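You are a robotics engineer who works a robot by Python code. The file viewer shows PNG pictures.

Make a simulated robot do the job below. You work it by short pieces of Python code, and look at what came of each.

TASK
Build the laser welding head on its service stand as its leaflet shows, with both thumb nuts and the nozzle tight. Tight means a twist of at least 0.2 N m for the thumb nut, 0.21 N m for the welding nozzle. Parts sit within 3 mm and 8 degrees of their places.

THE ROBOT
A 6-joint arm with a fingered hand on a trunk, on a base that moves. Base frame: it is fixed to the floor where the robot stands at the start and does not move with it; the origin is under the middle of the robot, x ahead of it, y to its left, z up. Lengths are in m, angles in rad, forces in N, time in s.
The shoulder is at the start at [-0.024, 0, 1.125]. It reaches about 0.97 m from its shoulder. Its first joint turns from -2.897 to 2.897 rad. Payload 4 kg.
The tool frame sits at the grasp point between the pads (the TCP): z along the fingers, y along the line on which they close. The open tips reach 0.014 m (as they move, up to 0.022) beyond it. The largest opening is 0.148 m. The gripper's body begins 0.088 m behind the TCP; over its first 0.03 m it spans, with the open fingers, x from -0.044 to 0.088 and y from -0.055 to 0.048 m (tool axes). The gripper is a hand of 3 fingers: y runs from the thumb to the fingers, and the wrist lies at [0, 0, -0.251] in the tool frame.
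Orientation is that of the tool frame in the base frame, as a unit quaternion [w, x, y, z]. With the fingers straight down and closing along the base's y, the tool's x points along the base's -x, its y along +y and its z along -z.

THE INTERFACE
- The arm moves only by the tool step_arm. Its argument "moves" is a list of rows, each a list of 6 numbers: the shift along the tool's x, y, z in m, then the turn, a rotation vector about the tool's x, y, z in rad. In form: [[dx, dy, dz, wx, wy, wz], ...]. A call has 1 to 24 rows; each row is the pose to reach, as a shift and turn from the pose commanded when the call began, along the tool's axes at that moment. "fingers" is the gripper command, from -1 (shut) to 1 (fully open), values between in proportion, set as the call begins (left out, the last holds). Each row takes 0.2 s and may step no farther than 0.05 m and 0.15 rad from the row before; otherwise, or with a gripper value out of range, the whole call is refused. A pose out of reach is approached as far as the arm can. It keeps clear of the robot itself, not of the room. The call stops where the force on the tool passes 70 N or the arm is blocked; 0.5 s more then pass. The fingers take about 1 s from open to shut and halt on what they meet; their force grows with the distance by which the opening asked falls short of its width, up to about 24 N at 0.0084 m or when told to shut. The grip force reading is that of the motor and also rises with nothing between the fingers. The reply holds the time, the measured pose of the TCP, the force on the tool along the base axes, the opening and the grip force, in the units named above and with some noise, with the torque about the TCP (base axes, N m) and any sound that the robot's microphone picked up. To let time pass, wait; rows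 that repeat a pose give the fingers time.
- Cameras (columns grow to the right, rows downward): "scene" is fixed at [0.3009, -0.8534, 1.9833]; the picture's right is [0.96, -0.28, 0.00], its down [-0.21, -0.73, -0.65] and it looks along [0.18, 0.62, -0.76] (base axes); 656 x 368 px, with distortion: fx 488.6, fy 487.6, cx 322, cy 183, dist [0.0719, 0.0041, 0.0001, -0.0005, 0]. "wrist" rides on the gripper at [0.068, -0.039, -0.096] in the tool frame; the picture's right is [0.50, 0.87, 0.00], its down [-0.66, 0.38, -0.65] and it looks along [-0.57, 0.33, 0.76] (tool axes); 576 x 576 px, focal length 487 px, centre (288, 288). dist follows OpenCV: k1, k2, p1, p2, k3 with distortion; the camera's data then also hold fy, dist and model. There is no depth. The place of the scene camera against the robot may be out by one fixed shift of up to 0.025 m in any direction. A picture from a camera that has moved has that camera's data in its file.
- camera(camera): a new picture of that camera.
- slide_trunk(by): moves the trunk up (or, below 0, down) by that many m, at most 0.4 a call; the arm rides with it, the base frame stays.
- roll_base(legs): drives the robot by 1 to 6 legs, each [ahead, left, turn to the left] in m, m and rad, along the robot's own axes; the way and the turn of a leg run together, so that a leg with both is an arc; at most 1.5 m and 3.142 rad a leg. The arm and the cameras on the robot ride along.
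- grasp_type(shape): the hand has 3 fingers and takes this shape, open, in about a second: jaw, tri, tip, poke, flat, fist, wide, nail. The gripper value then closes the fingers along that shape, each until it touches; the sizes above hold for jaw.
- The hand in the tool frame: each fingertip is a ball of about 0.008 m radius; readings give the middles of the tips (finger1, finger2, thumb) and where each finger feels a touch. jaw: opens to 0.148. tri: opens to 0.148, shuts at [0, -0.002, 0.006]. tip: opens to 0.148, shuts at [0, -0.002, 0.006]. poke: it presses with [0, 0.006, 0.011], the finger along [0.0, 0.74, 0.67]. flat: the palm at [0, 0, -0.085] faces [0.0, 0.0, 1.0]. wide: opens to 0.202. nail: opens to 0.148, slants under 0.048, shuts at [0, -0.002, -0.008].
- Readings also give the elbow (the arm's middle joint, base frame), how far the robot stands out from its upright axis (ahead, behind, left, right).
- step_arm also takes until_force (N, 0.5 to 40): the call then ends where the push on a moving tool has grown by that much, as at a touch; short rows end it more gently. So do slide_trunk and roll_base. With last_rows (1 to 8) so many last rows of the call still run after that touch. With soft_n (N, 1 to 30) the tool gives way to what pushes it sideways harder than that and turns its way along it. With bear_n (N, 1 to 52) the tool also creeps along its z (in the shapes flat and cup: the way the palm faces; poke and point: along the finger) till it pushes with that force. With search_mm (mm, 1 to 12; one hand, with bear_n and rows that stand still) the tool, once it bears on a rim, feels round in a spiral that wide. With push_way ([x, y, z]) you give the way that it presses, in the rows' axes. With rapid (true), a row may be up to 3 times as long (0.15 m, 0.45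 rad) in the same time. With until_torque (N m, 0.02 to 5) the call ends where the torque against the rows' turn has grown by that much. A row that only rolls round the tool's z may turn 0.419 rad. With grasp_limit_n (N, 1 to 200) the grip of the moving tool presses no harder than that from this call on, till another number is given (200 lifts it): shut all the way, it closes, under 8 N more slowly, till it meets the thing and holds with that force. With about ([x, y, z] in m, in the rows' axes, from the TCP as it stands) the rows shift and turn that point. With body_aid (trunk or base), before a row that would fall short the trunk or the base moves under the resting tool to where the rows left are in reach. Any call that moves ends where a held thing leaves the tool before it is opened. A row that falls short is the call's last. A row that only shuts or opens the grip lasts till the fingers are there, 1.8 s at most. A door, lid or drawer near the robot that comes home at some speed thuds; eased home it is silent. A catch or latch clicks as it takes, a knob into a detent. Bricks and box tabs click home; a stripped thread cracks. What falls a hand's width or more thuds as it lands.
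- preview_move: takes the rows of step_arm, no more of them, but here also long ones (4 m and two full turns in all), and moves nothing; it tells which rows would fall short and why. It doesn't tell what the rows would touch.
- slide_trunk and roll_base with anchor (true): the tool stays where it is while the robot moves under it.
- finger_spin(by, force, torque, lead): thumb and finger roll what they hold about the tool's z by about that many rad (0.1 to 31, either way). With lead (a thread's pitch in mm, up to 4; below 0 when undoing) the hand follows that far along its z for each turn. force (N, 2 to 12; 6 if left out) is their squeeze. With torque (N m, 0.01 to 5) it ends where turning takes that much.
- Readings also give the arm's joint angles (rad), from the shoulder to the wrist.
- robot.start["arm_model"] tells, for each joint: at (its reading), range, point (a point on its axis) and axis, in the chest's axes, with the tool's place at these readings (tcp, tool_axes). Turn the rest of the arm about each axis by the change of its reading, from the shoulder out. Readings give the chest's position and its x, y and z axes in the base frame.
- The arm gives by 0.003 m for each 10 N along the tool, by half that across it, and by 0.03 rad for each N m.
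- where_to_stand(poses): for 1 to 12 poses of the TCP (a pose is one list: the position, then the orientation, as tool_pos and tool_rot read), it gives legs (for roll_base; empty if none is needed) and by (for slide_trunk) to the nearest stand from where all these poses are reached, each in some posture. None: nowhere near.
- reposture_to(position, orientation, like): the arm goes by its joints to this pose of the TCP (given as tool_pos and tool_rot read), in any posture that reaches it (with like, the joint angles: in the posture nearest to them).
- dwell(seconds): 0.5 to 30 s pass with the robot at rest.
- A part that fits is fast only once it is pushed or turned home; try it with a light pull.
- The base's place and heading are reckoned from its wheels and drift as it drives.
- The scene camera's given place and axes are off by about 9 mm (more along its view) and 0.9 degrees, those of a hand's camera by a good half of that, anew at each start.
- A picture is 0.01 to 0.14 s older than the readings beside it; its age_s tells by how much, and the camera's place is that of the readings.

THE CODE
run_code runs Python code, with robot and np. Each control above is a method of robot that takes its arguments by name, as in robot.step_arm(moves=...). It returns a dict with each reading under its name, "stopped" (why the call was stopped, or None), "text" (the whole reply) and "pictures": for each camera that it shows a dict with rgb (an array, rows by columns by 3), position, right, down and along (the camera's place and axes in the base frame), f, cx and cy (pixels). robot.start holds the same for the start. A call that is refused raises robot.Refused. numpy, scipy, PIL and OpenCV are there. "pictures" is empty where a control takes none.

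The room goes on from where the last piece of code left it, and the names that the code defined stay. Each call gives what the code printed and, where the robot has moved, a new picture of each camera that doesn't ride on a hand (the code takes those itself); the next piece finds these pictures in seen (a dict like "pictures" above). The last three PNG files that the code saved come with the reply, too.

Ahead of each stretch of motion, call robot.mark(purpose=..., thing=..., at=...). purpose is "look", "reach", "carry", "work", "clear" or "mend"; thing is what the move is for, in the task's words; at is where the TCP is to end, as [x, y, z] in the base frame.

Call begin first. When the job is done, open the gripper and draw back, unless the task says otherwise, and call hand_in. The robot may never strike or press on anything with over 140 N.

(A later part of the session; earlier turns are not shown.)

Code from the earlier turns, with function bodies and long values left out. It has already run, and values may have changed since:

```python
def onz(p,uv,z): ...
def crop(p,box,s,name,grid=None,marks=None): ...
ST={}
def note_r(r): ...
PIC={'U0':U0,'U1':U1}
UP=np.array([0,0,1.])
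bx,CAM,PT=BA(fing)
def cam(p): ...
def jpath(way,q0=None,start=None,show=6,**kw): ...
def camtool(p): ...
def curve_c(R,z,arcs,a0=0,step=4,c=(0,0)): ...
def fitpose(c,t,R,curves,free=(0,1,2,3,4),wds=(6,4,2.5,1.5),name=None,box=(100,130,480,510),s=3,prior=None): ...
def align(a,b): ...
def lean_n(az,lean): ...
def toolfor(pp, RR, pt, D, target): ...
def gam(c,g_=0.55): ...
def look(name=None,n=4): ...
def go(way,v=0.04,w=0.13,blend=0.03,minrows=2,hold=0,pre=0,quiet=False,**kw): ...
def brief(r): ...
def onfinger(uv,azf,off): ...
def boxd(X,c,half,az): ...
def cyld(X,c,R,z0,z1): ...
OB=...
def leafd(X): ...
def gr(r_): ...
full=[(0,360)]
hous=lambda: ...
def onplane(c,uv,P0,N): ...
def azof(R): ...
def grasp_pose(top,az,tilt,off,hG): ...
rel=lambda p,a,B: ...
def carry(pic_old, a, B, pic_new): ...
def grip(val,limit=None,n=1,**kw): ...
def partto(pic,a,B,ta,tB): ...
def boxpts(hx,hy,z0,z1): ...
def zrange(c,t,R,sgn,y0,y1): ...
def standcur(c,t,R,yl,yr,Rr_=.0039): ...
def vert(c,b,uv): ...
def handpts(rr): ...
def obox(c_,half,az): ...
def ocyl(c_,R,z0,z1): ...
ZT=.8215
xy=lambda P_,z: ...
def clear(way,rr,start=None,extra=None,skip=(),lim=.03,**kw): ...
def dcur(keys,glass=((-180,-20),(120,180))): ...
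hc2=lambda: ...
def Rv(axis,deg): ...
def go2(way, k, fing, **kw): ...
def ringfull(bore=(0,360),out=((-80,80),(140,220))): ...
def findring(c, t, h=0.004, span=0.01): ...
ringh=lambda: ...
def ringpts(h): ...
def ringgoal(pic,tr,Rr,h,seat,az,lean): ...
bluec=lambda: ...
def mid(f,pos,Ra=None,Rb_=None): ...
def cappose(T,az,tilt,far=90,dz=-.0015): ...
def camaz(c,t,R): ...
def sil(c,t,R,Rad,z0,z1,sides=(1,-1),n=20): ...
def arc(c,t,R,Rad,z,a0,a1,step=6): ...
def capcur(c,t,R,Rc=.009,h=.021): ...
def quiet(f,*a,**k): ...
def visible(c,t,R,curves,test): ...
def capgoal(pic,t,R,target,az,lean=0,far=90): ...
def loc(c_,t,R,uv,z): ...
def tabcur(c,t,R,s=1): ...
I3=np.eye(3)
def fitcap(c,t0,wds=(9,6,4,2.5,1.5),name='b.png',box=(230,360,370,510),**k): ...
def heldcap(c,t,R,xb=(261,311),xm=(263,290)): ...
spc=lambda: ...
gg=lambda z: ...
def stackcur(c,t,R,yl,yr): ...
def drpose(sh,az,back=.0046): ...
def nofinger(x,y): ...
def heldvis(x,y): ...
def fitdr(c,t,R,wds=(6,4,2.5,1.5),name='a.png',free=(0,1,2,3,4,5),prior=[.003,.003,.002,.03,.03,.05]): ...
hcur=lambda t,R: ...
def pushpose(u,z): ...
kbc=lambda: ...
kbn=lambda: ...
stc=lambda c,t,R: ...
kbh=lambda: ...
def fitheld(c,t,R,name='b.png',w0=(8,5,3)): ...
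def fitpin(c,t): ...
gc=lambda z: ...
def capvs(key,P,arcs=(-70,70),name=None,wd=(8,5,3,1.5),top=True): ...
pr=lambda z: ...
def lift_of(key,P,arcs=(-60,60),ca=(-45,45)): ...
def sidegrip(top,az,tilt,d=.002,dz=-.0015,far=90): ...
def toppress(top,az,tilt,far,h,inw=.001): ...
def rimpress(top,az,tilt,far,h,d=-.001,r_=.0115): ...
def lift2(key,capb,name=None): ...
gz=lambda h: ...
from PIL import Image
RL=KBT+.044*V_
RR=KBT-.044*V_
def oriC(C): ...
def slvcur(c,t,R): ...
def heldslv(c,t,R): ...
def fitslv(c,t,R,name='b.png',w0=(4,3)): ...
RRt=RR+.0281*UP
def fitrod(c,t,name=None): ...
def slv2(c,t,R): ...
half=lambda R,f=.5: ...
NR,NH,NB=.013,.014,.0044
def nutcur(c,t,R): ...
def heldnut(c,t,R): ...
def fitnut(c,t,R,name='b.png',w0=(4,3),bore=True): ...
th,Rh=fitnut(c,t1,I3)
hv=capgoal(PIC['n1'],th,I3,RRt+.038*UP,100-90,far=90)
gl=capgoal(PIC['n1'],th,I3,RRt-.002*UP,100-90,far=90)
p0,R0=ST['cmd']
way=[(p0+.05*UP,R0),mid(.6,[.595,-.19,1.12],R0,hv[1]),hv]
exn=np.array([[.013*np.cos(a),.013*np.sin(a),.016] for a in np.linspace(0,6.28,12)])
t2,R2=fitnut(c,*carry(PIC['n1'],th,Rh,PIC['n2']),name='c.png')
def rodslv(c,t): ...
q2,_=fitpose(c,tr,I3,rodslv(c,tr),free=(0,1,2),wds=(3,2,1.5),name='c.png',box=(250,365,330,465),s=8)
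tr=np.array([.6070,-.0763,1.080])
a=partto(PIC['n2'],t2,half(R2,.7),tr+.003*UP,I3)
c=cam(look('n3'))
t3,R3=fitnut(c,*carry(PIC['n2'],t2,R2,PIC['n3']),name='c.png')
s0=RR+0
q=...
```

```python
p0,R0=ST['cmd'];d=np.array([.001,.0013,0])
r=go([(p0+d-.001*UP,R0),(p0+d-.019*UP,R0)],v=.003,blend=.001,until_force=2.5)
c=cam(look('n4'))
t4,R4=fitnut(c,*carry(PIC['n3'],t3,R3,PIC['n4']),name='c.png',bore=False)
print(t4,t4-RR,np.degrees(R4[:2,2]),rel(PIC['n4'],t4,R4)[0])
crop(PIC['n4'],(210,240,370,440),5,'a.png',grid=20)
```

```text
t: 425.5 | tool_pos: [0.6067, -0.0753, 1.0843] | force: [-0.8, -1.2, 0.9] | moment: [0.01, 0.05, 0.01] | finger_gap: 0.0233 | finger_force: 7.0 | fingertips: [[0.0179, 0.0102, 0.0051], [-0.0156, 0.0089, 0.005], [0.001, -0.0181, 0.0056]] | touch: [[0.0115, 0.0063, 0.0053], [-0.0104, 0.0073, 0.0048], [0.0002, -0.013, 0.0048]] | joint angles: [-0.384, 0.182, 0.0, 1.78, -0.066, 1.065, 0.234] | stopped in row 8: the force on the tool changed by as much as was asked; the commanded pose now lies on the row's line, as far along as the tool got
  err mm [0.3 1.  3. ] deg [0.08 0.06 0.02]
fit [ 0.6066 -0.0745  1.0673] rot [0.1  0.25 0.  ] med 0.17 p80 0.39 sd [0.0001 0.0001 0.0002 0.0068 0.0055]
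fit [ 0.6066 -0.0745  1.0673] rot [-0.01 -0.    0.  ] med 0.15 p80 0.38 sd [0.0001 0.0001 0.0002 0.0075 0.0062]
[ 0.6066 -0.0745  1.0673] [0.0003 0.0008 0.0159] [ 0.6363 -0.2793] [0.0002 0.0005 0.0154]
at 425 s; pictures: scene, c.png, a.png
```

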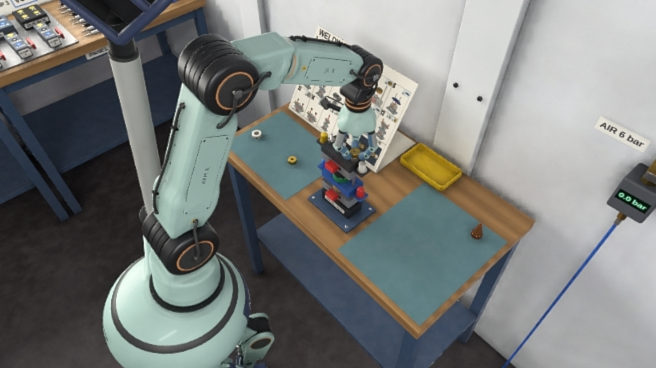

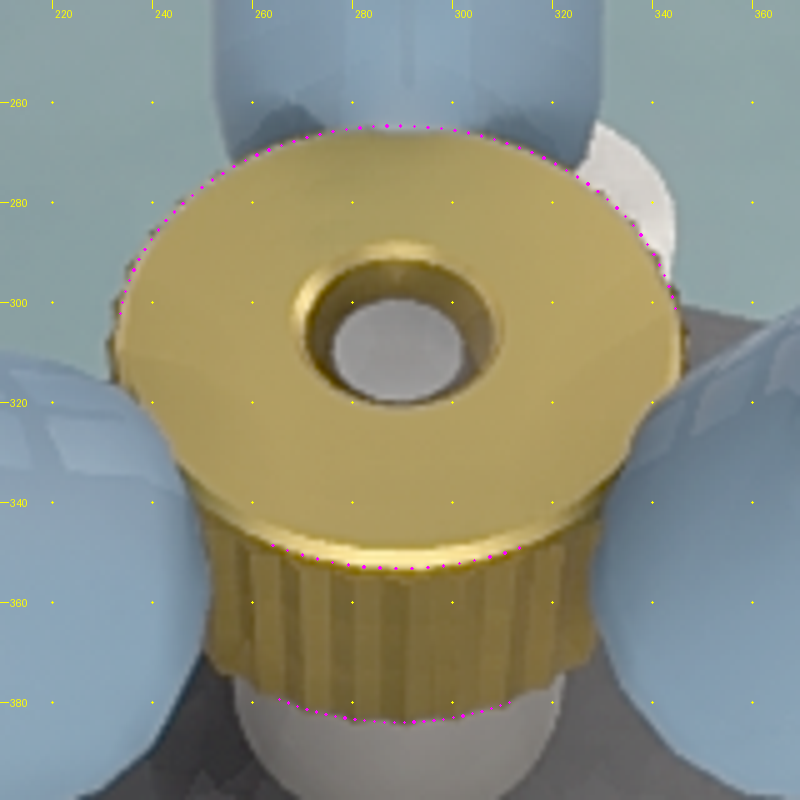

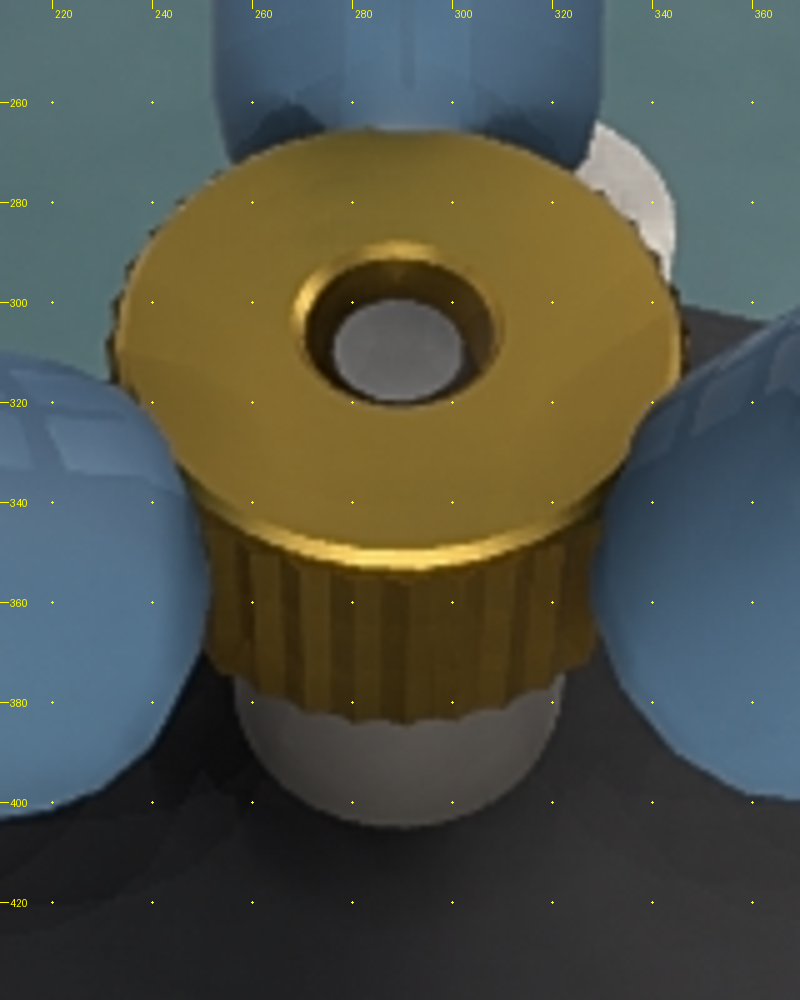

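```python
robot.mark(purpose='work',thing='thumb nut',at=(ST['cmd'][0]-.004*UP).tolist())
r=robot.finger_spin(by=6.28,force=6,torque=.28,lead=1.25);note_r(r);print(r['text'])
c=cam(look('n5'))
t5,R5=fitnut(c,t4-.0012*UP,R4,name='c.png',bore=False)
print(t5,t5-RR,np.degrees(R5[:2,2]),rel(PIC['n5'],t5,R5)[0])
crop(PIC['n5'],(210,240,370,440),5,'a.png',grid=20)
Image.fromarray(PIC['n5']['rgb']).save('b.png')
```

```text
t: 452.5
tool_pos: [0.6059, -0.0756, 1.0831]
tool_rot: [0.006, 0.642, 0.766, -0.006]
force: [0.0, 0.4, 0.0]
mean force: [0.12, -0.23, -0.06]
moment: [0.01, 0.01, 0.0]
finger_gap: 0.0309
finger_force: 0.0
shape: tip
fingertips: [[0.0209, 0.0124, 0.006], [-0.0214, 0.0123, 0.0062], [-0.0001, -0.024, 0.0057]]
joint angles: [-0.389, 0.18, 0.0, 1.785, -0.075, 1.058, 0.246]
elbow: [0.3106, -0.1958, 1.4704]
trunk travel left (down, up): [-0.275, 0.042]
robot x, y, heading: [0.1912, -0.2382, -0.004]
stands out: [0.467, 0.278, 0.349, 0.26]
chest position: [0.1384, -0.2363, 1.1283]
chest axes: [[0.9912, -0.0026, -0.1322], [0.0027, 1.0, 0.0], [0.1322, -0.0004, 0.9912]]
fingers rolled: 6.283
strokes: 4
fit [ 0.6066 -0.0733  1.0678] rot [ 4.   -4.84  0.  ] med 0.4 p80 1.45 sd [0.0003 0.0002 0.0004 0.0145 0.0113]
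fit [ 0.607  -0.0735  1.0678] rot [ 1.43 -2.81  0.  ] med 0.12 p80 0.58 sd [0.0002 0.0002 0.0003 0.0164 0.0163]
[ 0.607  -0.0735  1.0678] [0.0007 0.0018 0.0164] [-8.109  -3.5691] [0.0026 0.0017 0.0145]
at 453 s; pictures: scene, c.png, a.png, b.png
```

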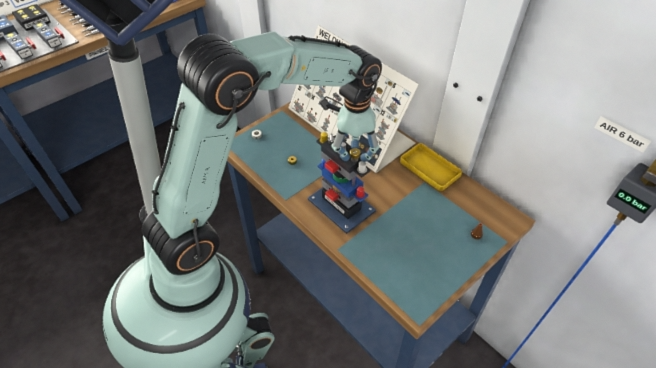

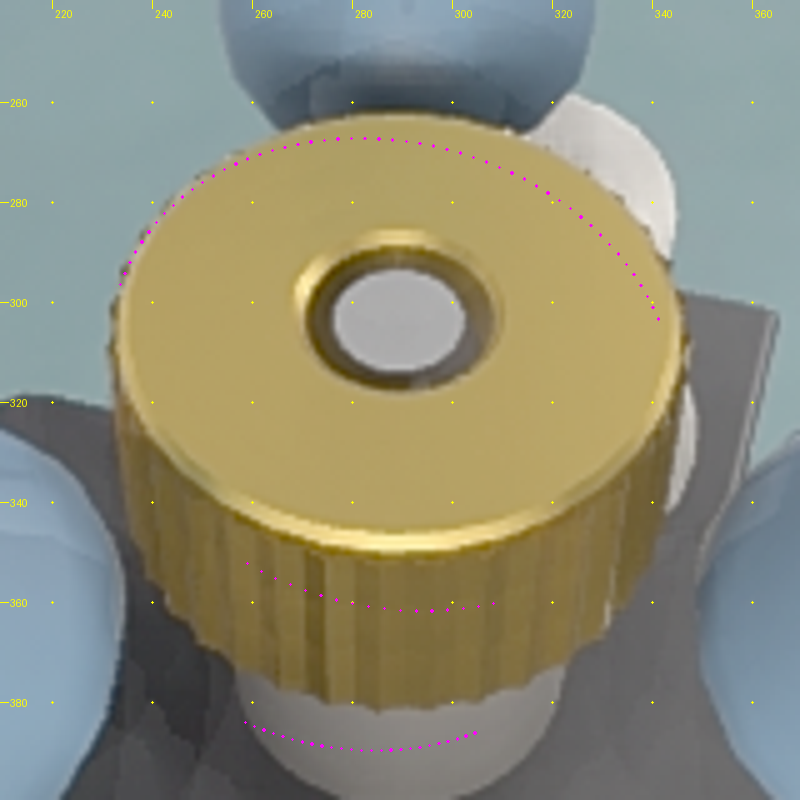

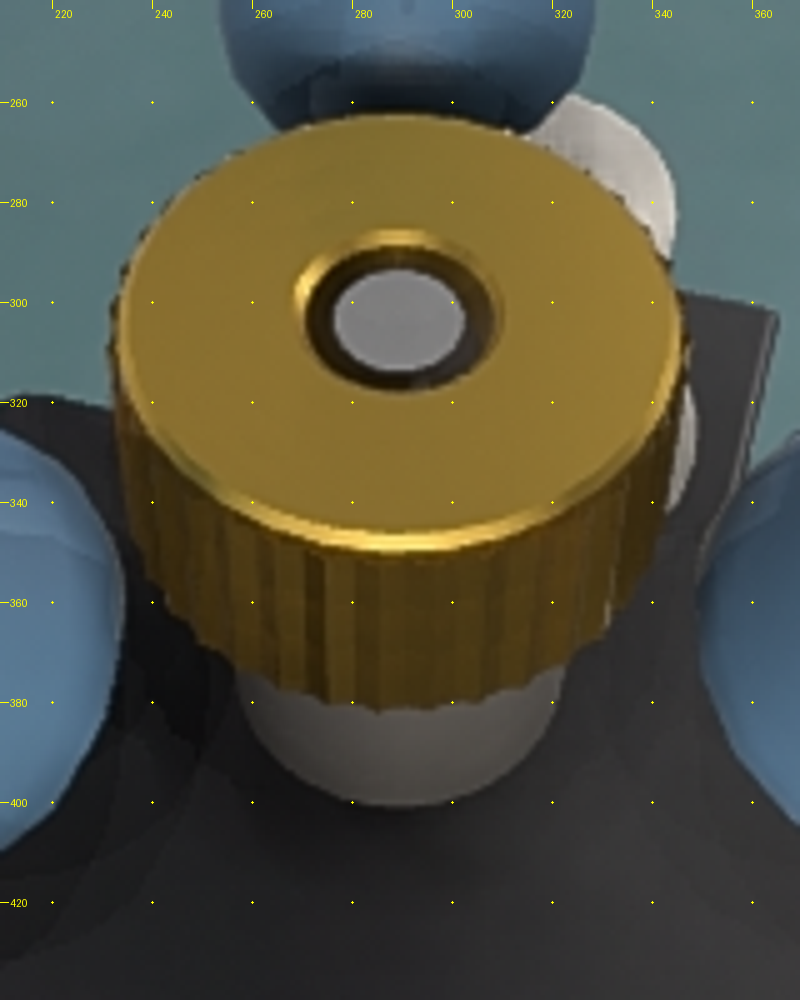

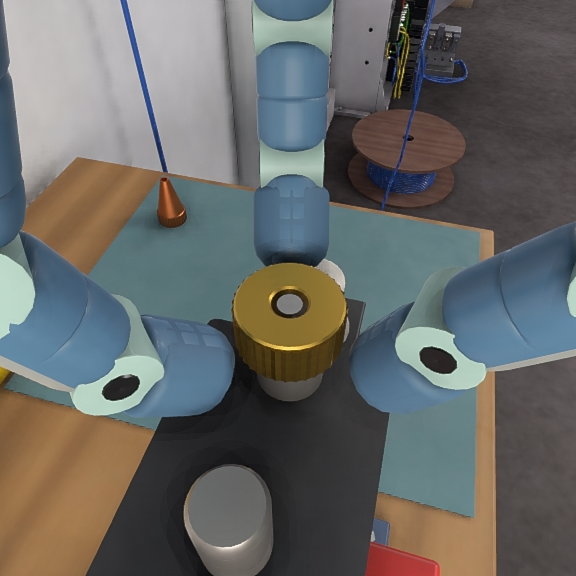

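```python
def nutrod(key,px_rod,px_nut,name=None):
    c_=cam(PIC[key]);p_,Q=camtool(PIC[key])
    tn=onz(c_,px_nut,(p_+Q@[0,0,.0017])[2])-(NH-.0003)*UP
    (tn,_),s=quiet(fitpose,gam(c_),tn,I3,heldnut(c_,tn,I3)[:-1],free=(0,1,2),wds=(4,3,2,1.5),name=name,box=(210,240,370,420),s=5,prior=[.003,.003,.001,1,1,1])
    (tq,_),s2=quiet(fitpose,gam(c_),onz(c_,px_rod,tn[2]+NH),I3,[curve_c(.003,0,full,step=12)],free=(0,1),wds=(2,1.5))
    # slide the rod top along its ray to the nut's axis
    o=c_['position'];d=tq-o;k=((tn-o)[:2]@d[:2])/(d[:2]@d[:2]);tq=o+k*d
    print(key,'nut',tn.round(4),'rod top over nut top mm',round((tq[2]-tn[2]-NH)*1000,2),'side',((tq-tn)[:2]*1000).round(2),'in tool',(Q.T@(tn-p_)).round(4),s.split('med')[1][:14],s2.split('med')[1][:14])
    return tn
nutrod('n4',[289,309.5],[289,305.5]);nutrod('n5',[289.3,303.5],[289.3,302.5],'c.png')
```

```text
n4 nut [ 0.6069 -0.0747  1.067 ] rod top over nut top mm -1.99 side [0.04 0.03] in tool [-0.0001  0.0007  0.0157]  0.21 p80 0.48  0.16 p80 0.28
n5 nut [ 0.6068 -0.0766  1.0672] rod top over nut top mm -0.83 side [0.05 0.04] in tool [-0.0004  0.0009  0.0152]  0.18 p80 0.46  0.06 p80 0.13
at 453 s; pictures: c.png
```

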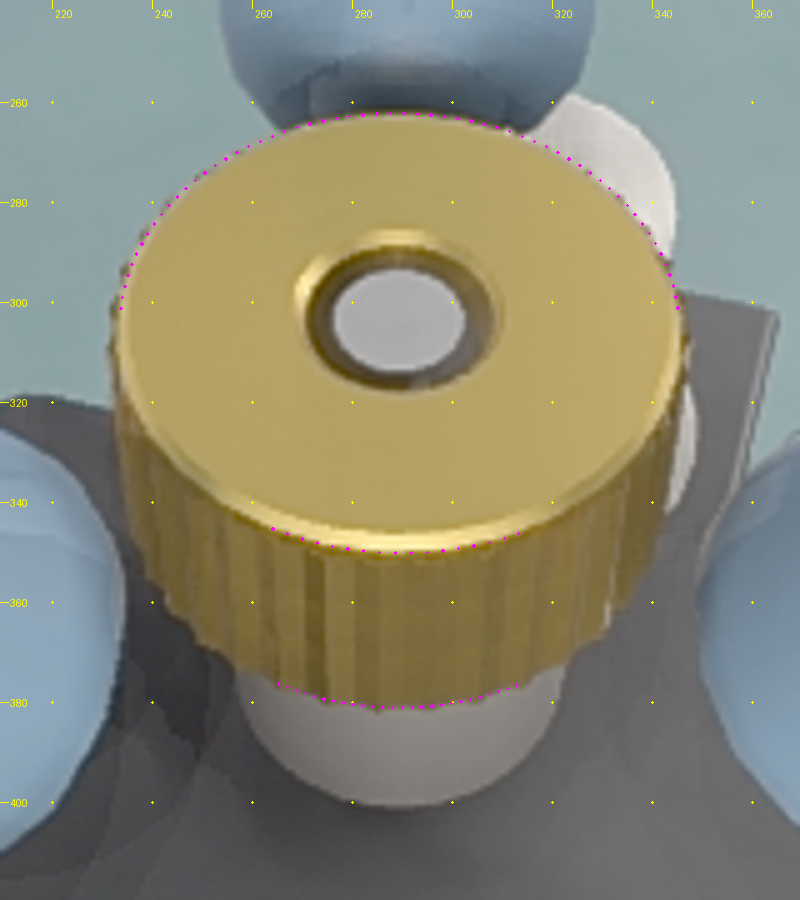

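```python
r=robot.finger_spin(by=19,force=6,torque=.28,lead=1.25);note_r(r);print(r['text'])
c=cam(look('n6'))
crop(PIC['n6'],(210,240,370,440),5,'a.png',grid=20)
```

```text
t: 520.0
tool_pos: [0.6069, -0.0748, 1.0767]
tool_rot: [0.007, 0.705, 0.709, -0.007]
force: [-0.5, -0.3, -1.1]
mean force: [-0.06, 0.0, -0.55]
moment: [-0.01, -0.01, 0.0]
finger_gap: 0.0295
finger_force: 0.0
shape: tip
fingertips: [[0.0204, 0.0118, 0.0062], [-0.0191, 0.0116, 0.0062], [-0.0003, -0.0229, 0.0061]]
joint angles: [-0.391, 0.188, 0.0, 1.791, -0.079, 1.049, 0.419]
elbow: [0.3165, -0.1951, 1.4689]
trunk travel left (down, up): [-0.275, 0.042]
robot x, y, heading: [0.1912, -0.2382, -0.004]
stands out: [0.468, 0.278, 0.349, 0.26]
chest position: [0.1384, -0.2363, 1.1283]
chest axes: [[0.9912, -0.0026, -0.1322], [0.0027, 1.0, 0.0], [0.1322, -0.0004, 0.9912]]
fingers rolled: 19.007
strokes: 8
at 520 s; pictures: scene, a.png
```

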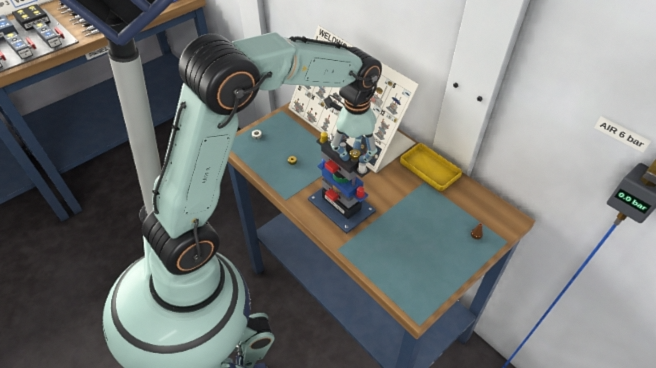

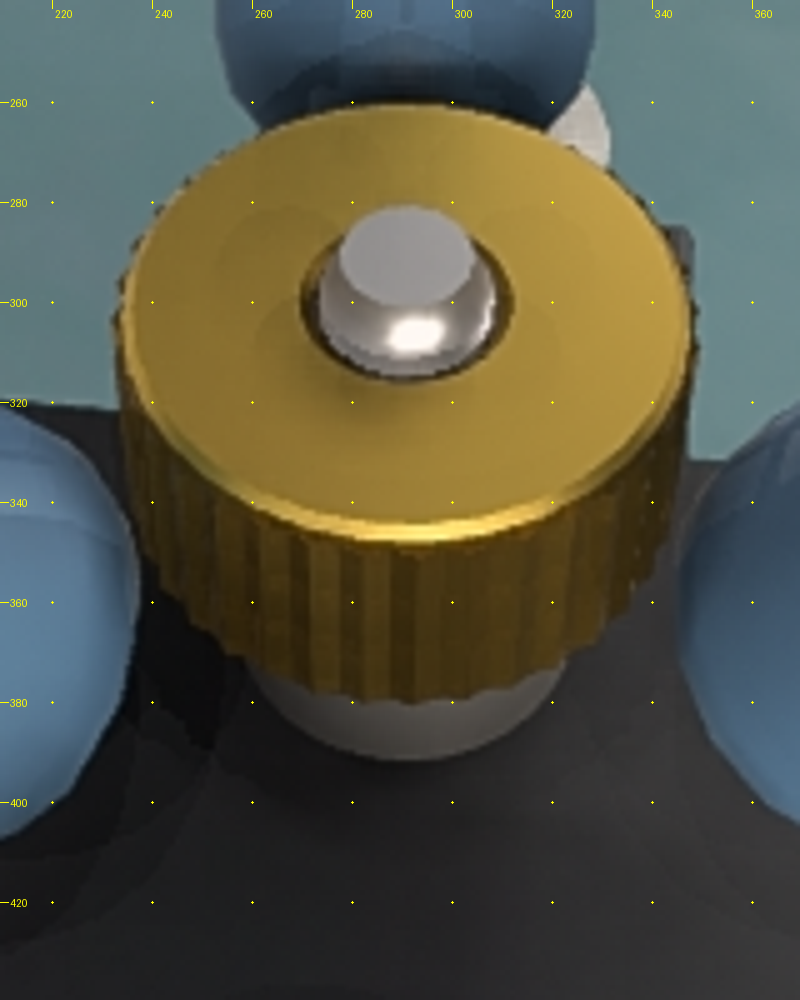

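```python
tn=nutrod('n6',[291,290.5],[291,300],'c.png')
def gapns(key,tn,name=None):
    c_=cam(PIC[key]);s0=tn-.012*UP
    (q,_),s=quiet(fitpose,gam(c_),s0,I3,arc(c_,s0,I3,.009,.0003,-45,45,3),free=(2,),wds=(10,6,3,1.5),name=name,box=(220,330,360,440),s=6)
    print(key,'nut bottom over sleeve bottom mm',round((tn-q)[2]*1000,2),s.split('med')[1][:14])
gapns('n6',tn,'b.png')
gapns('n5',nutrod('n5',[289.3,303.5],[289.3,302.5]));gapns('n4',nutrod('n4',[289,309.5],[289,305.5]))
print({k:v for k,v in r.items() if k not in('text','pictures')})
```

```text
n6 nut [ 0.6073 -0.0747  1.0633] rod top over nut top mm 3.13 side [-0.01 -0.  ] in tool [-0.0005  0.0006  0.0145]  0.15 p80 0.45  0.21 p80 0.67
n6 nut bottom over sleeve bottom mm 12.56  0.43 p80 0.61
n5 nut [ 0.6068 -0.0766  1.0672] rod top over nut top mm -0.83 side [0.05 0.04] in tool [-0.0004  0.0009  0.0152]  0.18 p80 0.46  0.06 p80 0.13
n5 nut bottom over sleeve bottom mm 16.87  0.35 p80 0.52
n4 nut [ 0.6069 -0.0747  1.067 ] rod top over nut top mm -1.99 side [0.04 0.03] in tool [-0.0001  0.0007  0.0157]  0.21 p80 0.48  0.16 p80 0.28
n4 nut bottom over sleeve bottom mm 7.35  0.36 p80 0.81
{'stopped': None, 't': 520.0, 'tool_pos': [0.6069, -0.0748, 1.0767], 'tool_rot': [0.007, 0.705, 0.709, -0.007], 'force': [-0.5, -0.3, -1.1], 'mean force': [-0.06, 0.0, -0.55], 'moment': [-0.01, -0.01, 0.0], 'finger_gap': 0.0295, 'finger_force': 0.0, 'shape': 'tip', 'fingertips': [[0.0204, 0.0118, 0.0062], [-0.0191, 0.0116, 0.0062], [-0.0003, -0.0229, 0.0061]], 'joint angles': [-0.391, 0.188, 0.0, 1.791, -0.079, 1.049, 0.419], 'elbow': [0.3165, -0.1951, 1.4689], 'trunk travel left (down, up)': [-0.275, 0.042], 'robot x, y, heading': [0.1912, -0.2382, -0.004], 'stands out': [0.468, 0.278, 0.349, 0.26], 'chest position': [0.1384, -0.2363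, 1.1283], 'chest axes': [[0.9912, -0.0026, -0.1322], [0.0027, 1.0, 0.0], [0.1322, -0.0004, 0.9912]], 'fingers rolled': 19.007, 'strokes': 8}
at 520 s; pictures: c.png, b.png
```

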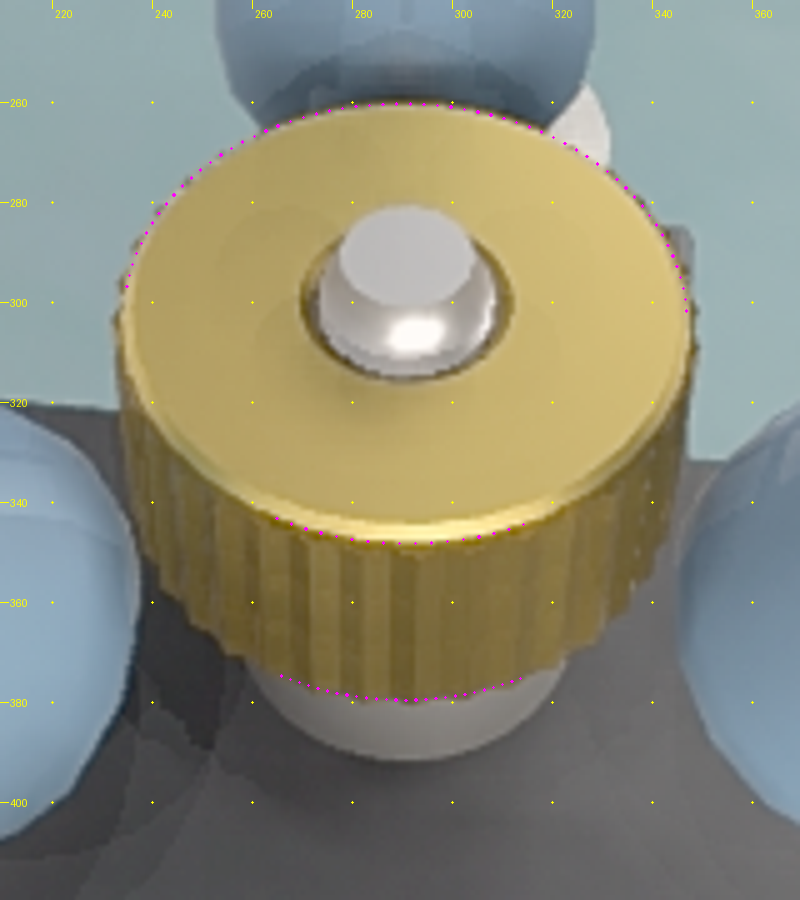

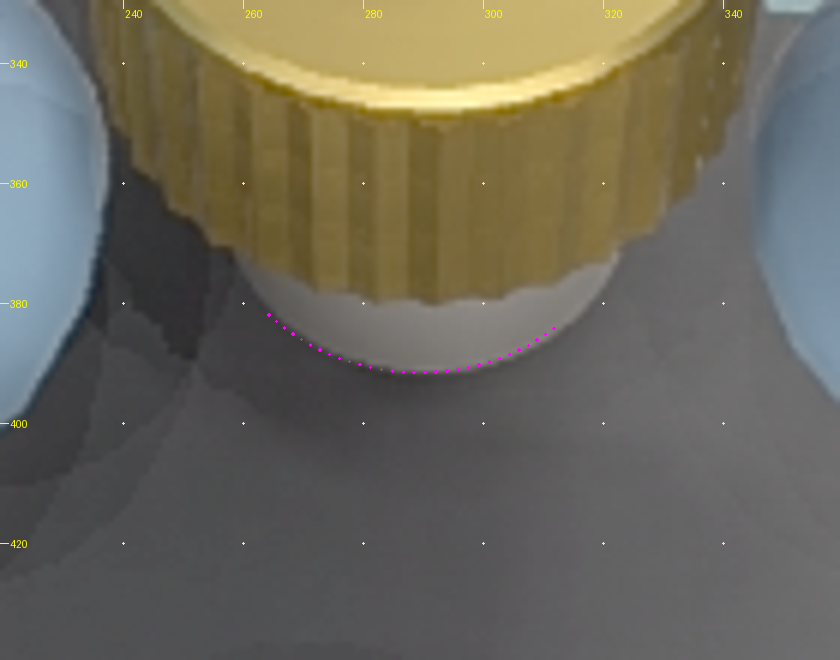

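```python
r=robot.finger_spin(by=8,force=8,torque=.28,lead=1.25);note_r(r);print(r['text'])
c=cam(look('n7'))
crop(PIC['n7'],(210,240,370,440),5,'a.png',grid=20)
```

```text
t: 564.8
tool_pos: [0.6078, -0.0739, 1.0766]
tool_rot: [0.008, 0.995, 0.103, -0.001]
force: [-0.1, -0.3, 0.0]
mean force: [0.92, 0.0, 0.22]
moment: [-0.01, -0.01, -0.01]
finger_gap: 0.032
finger_force: 0.0
shape: tip
fingertips: [[0.0208, 0.0123, 0.0052], [-0.0191, 0.0116, 0.0062], [0.0003, -0.0245, 0.0061]]
joint angles: [-0.389, 0.195, 0.0, 1.782, -0.075, 1.049, 1.785]
elbow: [0.3194, -0.1969, 1.4701]
trunk travel left (down, up): [-0.275, 0.042]
robot x, y, heading: [0.1912, -0.2382, -0.004]
stands out: [0.5, 0.278, 0.349, 0.26]
chest position: [0.1384, -0.2363, 1.1283]
chest axes: [[0.9912, -0.0026, -0.1322], [0.0027, 1.0, 0.0], [0.1322, -0.0004, 0.9912]]
fingers rolled: 4.468
strokes: 6
stopped: the twist at the wrist rose to the torque asked for
at 565 s; pictures: scene, a.png
```

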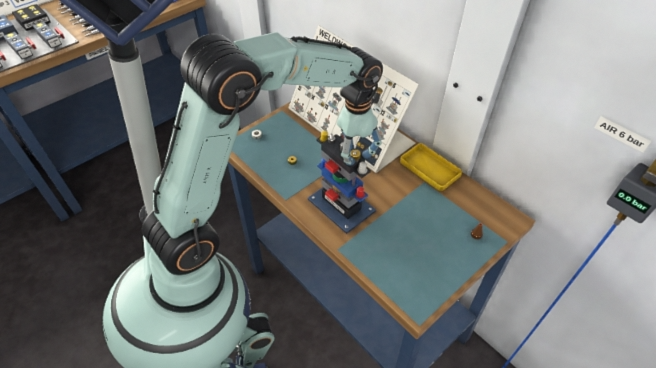

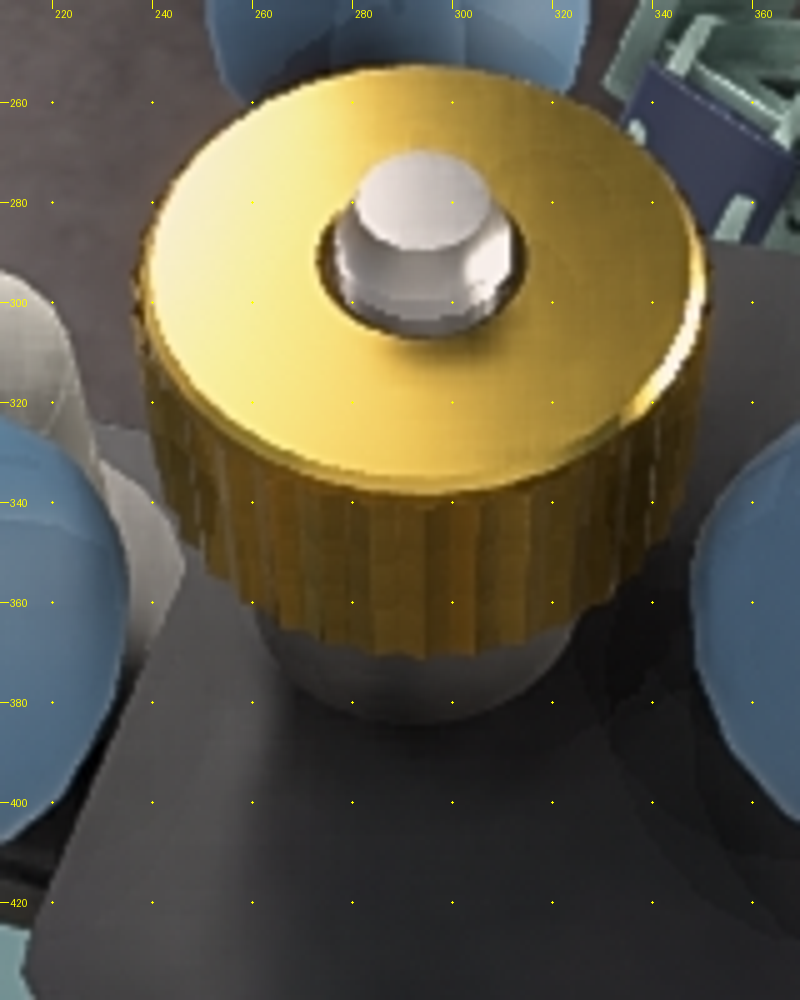

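```python
tn=nutrod('n7',[294,279.5],[294,291],'c.png');gapns('n7',tn,'b.png')
Image.fromarray(PIC['n7']['rgb']).save('a.png')
print(azof(ST['cmd'][1]))
clear([],.0185,skip=('rodR','slR'))
```

```text
n7 nut [ 0.6067 -0.0758  1.0608] rod top over nut top mm 3.72 side [ 0.08 -0.08] in tool [-0.0031  0.0008  0.0142]  0.13 p80 0.25  0.38 p80 0.96
n7 nut bottom over sleeve bottom mm 13.24  0.4 p80 0.55 
11.883231215489998
clear {'h2C': (28, 'th0', 0.0), 'kbS': (9, 'th0', 0.0), 'kbT': (23, 'th0', 0.0), 'studS': (5, 'th0', 0.0), 'wcapS': (6, 'f10', 0.0)}
at 565 s; pictures: c.png, b.png, a.png
```

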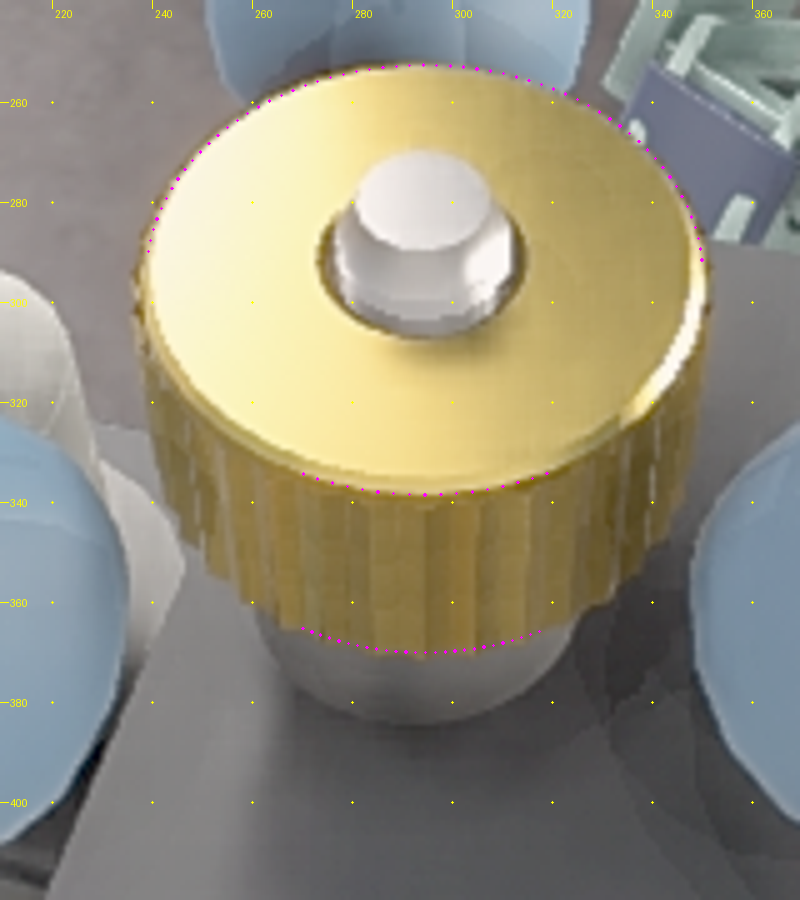

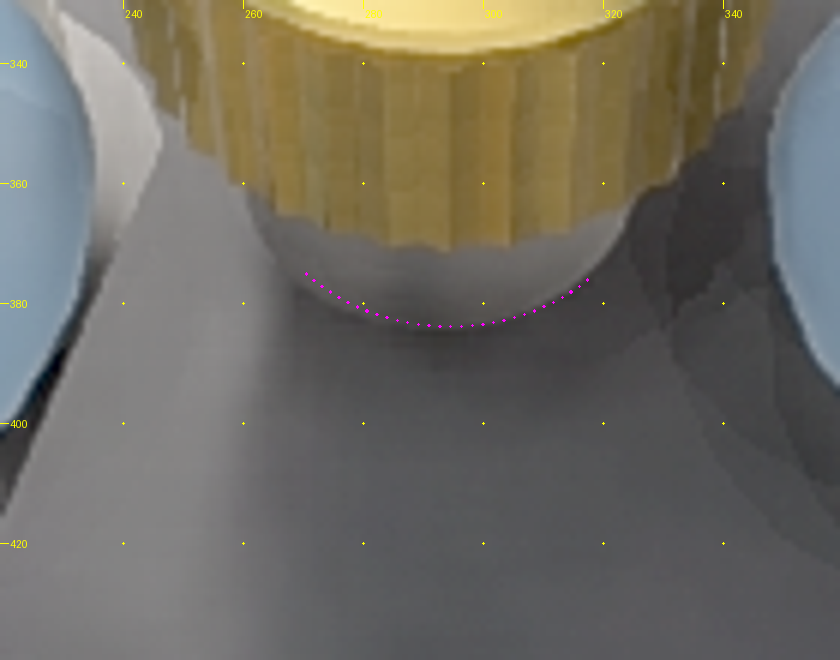

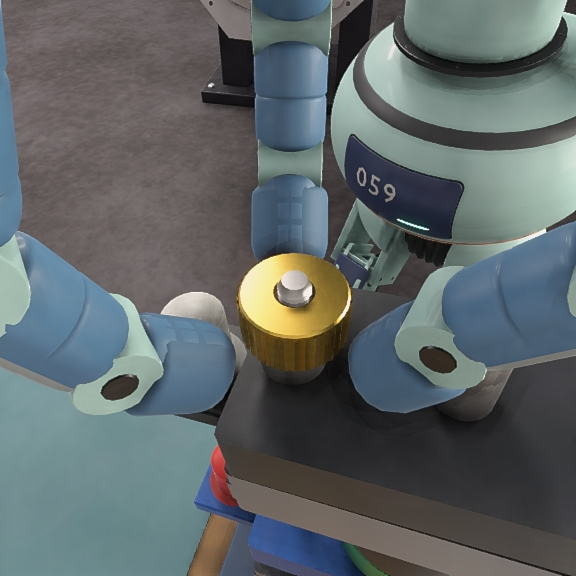

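```python
p0,R0=ST['cmd']
pc=np.array([tn[0],tn[1],p0[2]+.0005])-R0@np.array([0,0,0])
pc[:2]-=(R0@np.array([0,0,.007]))[:2]
go([(pc,R0)],v=.004)
r=grip(-1,limit=24,n=2)
if r['finger_force']<15: r=grip(-1,limit=24,n=2)
look('n8')
def twist(step,n,lim,**kw):
    r=robot.step_arm(moves=[[0,0,0,0,0,step*(i+1)] for i in range(n)],until_torque=lim,**kw);note_r(r);brief(r);return r
r=twist(.025,20,.29)
look('n9')
def rd(s=.6):
    r=robot.dwell(seconds=s);note_r(r);brief(r);return r
crop(PIC['n8'],(210,240,370,440),4,'a.png',grid=20);crop(PIC['n9'],(210,240,370,440),4,'b.png',grid=20)
```

```text
t: 565.5 | tool_pos: [0.6055, -0.0754, 1.0772] | force: [0.2, 0.4, 0.2] | moment: [-0.05, 0.01, -0.01] | finger_gap: 0.0321 | finger_force: 0.0 | fingertips: [[0.0208, 0.0123, 0.0052], [-0.0215, 0.0117, 0.0066], [0.0003, -0.0245, 0.0061]] | joint angles: [-0.389, 0.185, 0.0, 1.796, -0.075, 1.045, 1.785]
  err mm [-1.9 -0.1  1.3] deg [0.06 0.03 0.03]
t: 566.6 | tool_pos: [0.6047, -0.0755, 1.0767] | force: [0.3, 0.6, -0.4] | mean force: [-0.06, 0.34, 0.22] | moment: [0.03, -0.01, -0.03] | finger_gap: 0.0233 | finger_force: 17.1 | fingertips: [[0.0168, 0.0103, 0.0054], [-0.015, 0.0077, 0.0052], [0.0003, -0.0182, 0.0052]] | touch: [[0.0122, 0.007, 0.0052], [-0.0099, 0.0059, 0.0047], [0.0003, -0.013, 0.0047]] | joint angles: [-0.389, 0.187, 0.0, 1.796, -0.075, 1.045, 1.785]
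t: 571.4 | tool_pos: [0.6043, -0.0755, 1.0765] | force: [0.3, -1.6, -0.2] | moment: [0.04, -0.02, 0.32] | finger_gap: 0.0232 | finger_force: 23.1 | fingertips: [[0.0175, 0.0063, 0.005], [-0.0139, 0.0093, 0.0048], [0.0003, -0.0182, 0.0052]] | touch: [[0.0133, 0.0059, 0.0041], [-0.0106, 0.0062, 0.0045], [0.001, -0.0126, 0.0046]] | joint angles: [-0.389, 0.183, 0.0, 1.801, -0.072, 1.038, 2.025] | stopped in row 11: the torque grew by the amount asked; the commanded pose is now the measured one
at 571 s; pictures: scene, a.png, b.png
```

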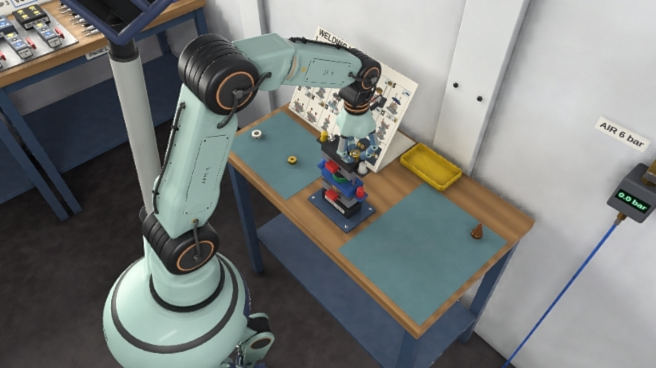

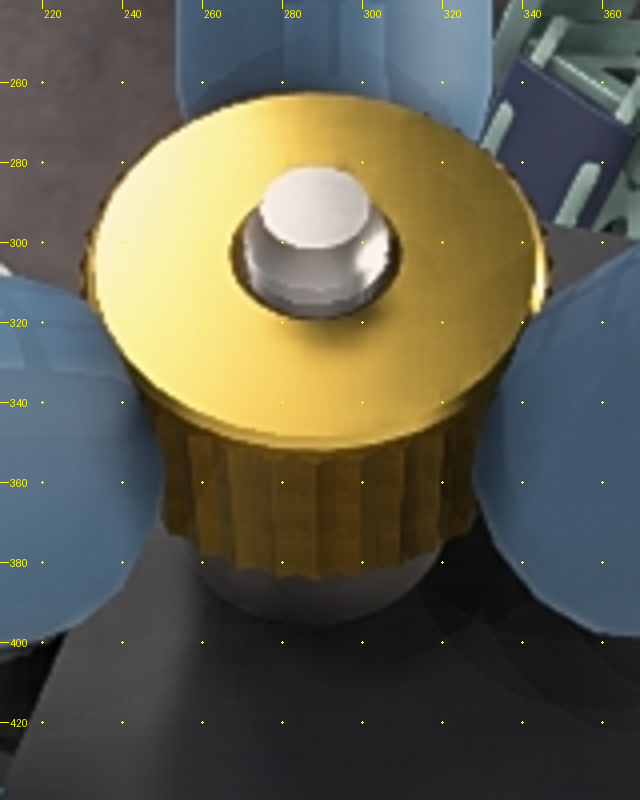

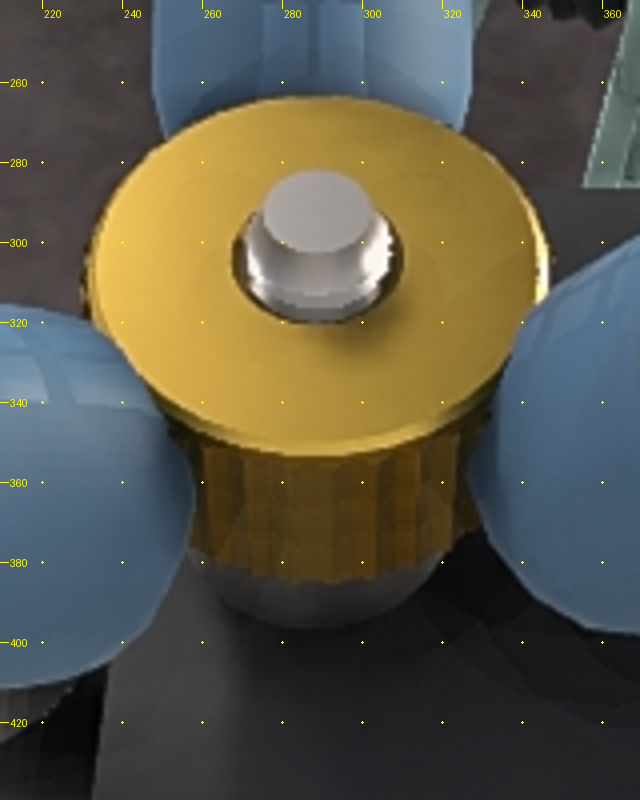

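```python
OB['nutR']=ocyl(RR,.0135,RR[2]+.012,RR[2]+.026)
p0,R0=ST['cmd'];C0=azof(R0)%360
print(C0,azof(oriC(175)))
up=(p0+.036*UP,R0)
gs=(xy(PT['nut1'],ZT+.0163),oriC(175));hv=(gs[0]+.045*UP,gs[1])
C0=C0-360 if C0>180 else C0
way=[(np.array([.585,-.03,1.125]),oriC(C0+35)),(np.array([.52,.10,1.11]),oriC(C0+95)),(np.array([.495,.17,1.0]),oriC(C0+150)),hv]
clear([up],.0225,skip=('nutR','slR','rodR'));jpath(way,start=up,w=.145);clear(way,.028,start=up,lim=.05,w=.145);clear([gs],.028,start=hv,lim=.06)
for C in range(-45,300,15):
    print(C,end=' ');clear([],.0215,start=(RL+.0275*UP,oriC(C)),skip=('rodL','slL','kbS','kbT','h2','h2C'),lim=.03)
```

```text
357.9692974353312 175.0
clear {'h2C': (29, 'th0', 0.0), 'kbS': (11, 'th0', 0.0), 'kbT': (25, 'th0', 0.0), 'studS': (3, 'th0', 0.0), 'wcapS': (3, 'f10', 0.0)}
rows 23 bad 0 min|j5| 0.69 max step [0.05 0.06 0.   0.06 0.01 0.1  0.13] end [-0.91  0.65  0.    1.73 -0.17  0.69 -0.45]
clear {'rodL': (25, 'f20', 8.5), 'rodR': (24, 'f10', 1.5), 'nut1': (36, 'f10', 23.0), 'kbS': (46, 'th0', 0.0), 'studS': (24, 'th0', 0.5), 'ycapS': (39, 'f20', 10.5), 'wcapS': (38, 'f10', 0.0), 'slL': (40, 'f20', 9.0), 'slR': (38, 'f10', 0.5), 'nutR': (23, 'f10', 0.5)}
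clear {'nut1': (7, 'f10', 2.0)}
-45 clear {'studS': (1, 'f10', 0.0), 'ycapS': (8, 'f20', 0.0)}
-30 clear {'studS': (1, 'f10', 0.0), 'ycapS': (9, 'th0', 0.0)}
-15 clear {'studS': (3, 'f10', 0.0), 'ycapS': (6, 'th0', 0.0)}
0 clear {'studS': (9, 'f10', 0.0), 'ycapS': (4, 'th0', 0.0)}
15 clear {'studS': (15, 'f10', 0.0), 'ycapS': (4, 'th0', 0.0)}
30 clear {'studS': (17, 'f20', 0.0), 'ycapS': (4, 'th0', 0.0)}
45 clear {'studS': (11, 'f20', 0.0), 'ycapS': (4, 'th0', 0.0)}
60 clear {'studS': (5, 'f20', 0.0), 'ycapS': (5, 'th0', 0.0)}
75 clear {'studS': (1, 'f20', 0.0), 'ycapS': (8, 'th0', 0.0)}
90 clear {'studS': (1, 'f20', 0.0), 'ycapS': (9, 'f10', 0.0)}
105 clear {'studS': (3, 'f20', 0.0), 'ycapS': (6, 'f10', 0.0)}
120 clear {'studS': (9, 'f20', 0.0), 'ycapS': (4, 'f10', 0.0)}
135 clear {'studS': (15, 'f20', 0.0), 'ycapS': (4, 'f10', 0.0)}
150 clear {'studS': (17, 'th0', 0.0), 'ycapS': (4, 'f10', 0.0)}
165 clear {'studS': (11, 'th0', 0.0), 'ycapS': (4, 'f10', 0.0)}
180 clear {'studS': (7, 'th0', 0.0), 'ycapS': (5, 'f10', 0.0)}
195 clear {'studS': (4, 'th0', 0.0), 'ycapS': (8, 'f10', 0.0)}
210 clear {'studS': (4, 'th0', 0.0), 'ycapS': (9, 'f20', 0.0)}
225 clear {'studS': (6, 'th0', 0.0), 'ycapS': (6, 'f20', 0.0)}
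240 clear {'studS': (10, 'th0', 0.0), 'ycapS': (4, 'f20', 0.0)}
255 clear {'studS': (15, 'th0', 0.0), 'ycapS': (4, 'f20', 0.0)}
270 clear {'studS': (17, 'f10', 0.0), 'ycapS': (4, 'f20', 0.0)}
285 clear {'studS': (11, 'f10', 0.0), 'ycapS': (4, 'f20', 0.0)}
at 571 s; pictures: none, as the robot has not moved
```

```python
robot.mark(purpose='clear',thing='thumb nut',at=up[0].tolist())
grip(gr(.0225),limit=200)
go([up],v=.02)
look('n10');crop(PIC['n10'],(200,300,380,470),5,'c.png',grid=20)
robot.mark(purpose='reach',thing='thumb nut',at=gs[0].tolist())
go(way,v=.04,w=.145,fingers=gr(.028))
c=cam(look('m0'))
Image.fromarray(PIC['m0']['rgb']).save('a.png')
t0=xy(PT['nut1'],.8209)
t0,_=fitpose(gam(c),t0,I3,nutcur(c,t0,I3),free=(0,1),wds=(8,5,3,2))
t0,_=fitpose(gam(c),t0,I3,nutcur(c,t0,I3),free=(0,1,2),wds=(2,1.5),name='b.png',box=(225,345,345,470),s=6)
```

```text
t: 572.1 | tool_pos: [0.6044, -0.0755, 1.0767] | force: [0.6, 0.2, -0.1] | mean force: [-0.1, -0.33, 0.14] | moment: [0.01, 0.01, -0.01] | finger_gap: 0.0284 | finger_force: 0.0 | fingertips: [[0.0196, 0.0083, 0.0042], [-0.0161, 0.0109, 0.0042], [0.0009, -0.021, 0.0047]] | touch: [-, [-0.0098, 0.0055, 0.0058], -] | joint angles: [-0.389, 0.183, 0.0, 1.799, -0.073, 1.04, 2.033]
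t: 573.1 | tool_pos: [0.6038, -0.0742, 1.1129] | force: [0.1, 0.2, -0.9] | moment: [-0.02, 0.02, 0.01] | finger_gap: 0.0306 | finger_force: 0.1 | fingertips: [[0.0186, 0.0097, 0.0049], [-0.0184, 0.0116, 0.0052], [0.0007, -0.0221, 0.0056]] | joint angles: [-0.394, 0.148, 0.0, 1.738, -0.07, 1.138, 2.033]
  err mm [ 0.2 -0.1  0.3] deg [-0.04 -0.03 -0.53]
t: 578.1 | tool_pos: [0.4939, 0.1747, 0.8812] | force: [-0.2, 0.8, 0.3] | moment: [0.0, 0.01, 0.0] | finger_gap: 0.042 | finger_force: 0.2 | fingertips: [[0.0243, 0.0139, 0.0058], [-0.0238, 0.0136, 0.0065], [0.0003, -0.0281, 0.0056]] | joint angles: [-0.908, 0.653, 0.0, 1.73, -0.157, 0.686, -0.459]
  err mm [ 0.3 -2.4 -1.8] deg [-0.06  0.3   0.03]
fit [0.4945 0.1772 0.8209] rot [0. 0. 0.] med 0.18 p80 0.35 sd [0. 0.]
fit [0.4947 0.1773 0.8205] rot [0. 0. 0.] med 0.16 p80 0.39 sd [0.0001 0.0001 0.0003]
at 578 s; pictures: scene, c.png, a.png, b.png
```

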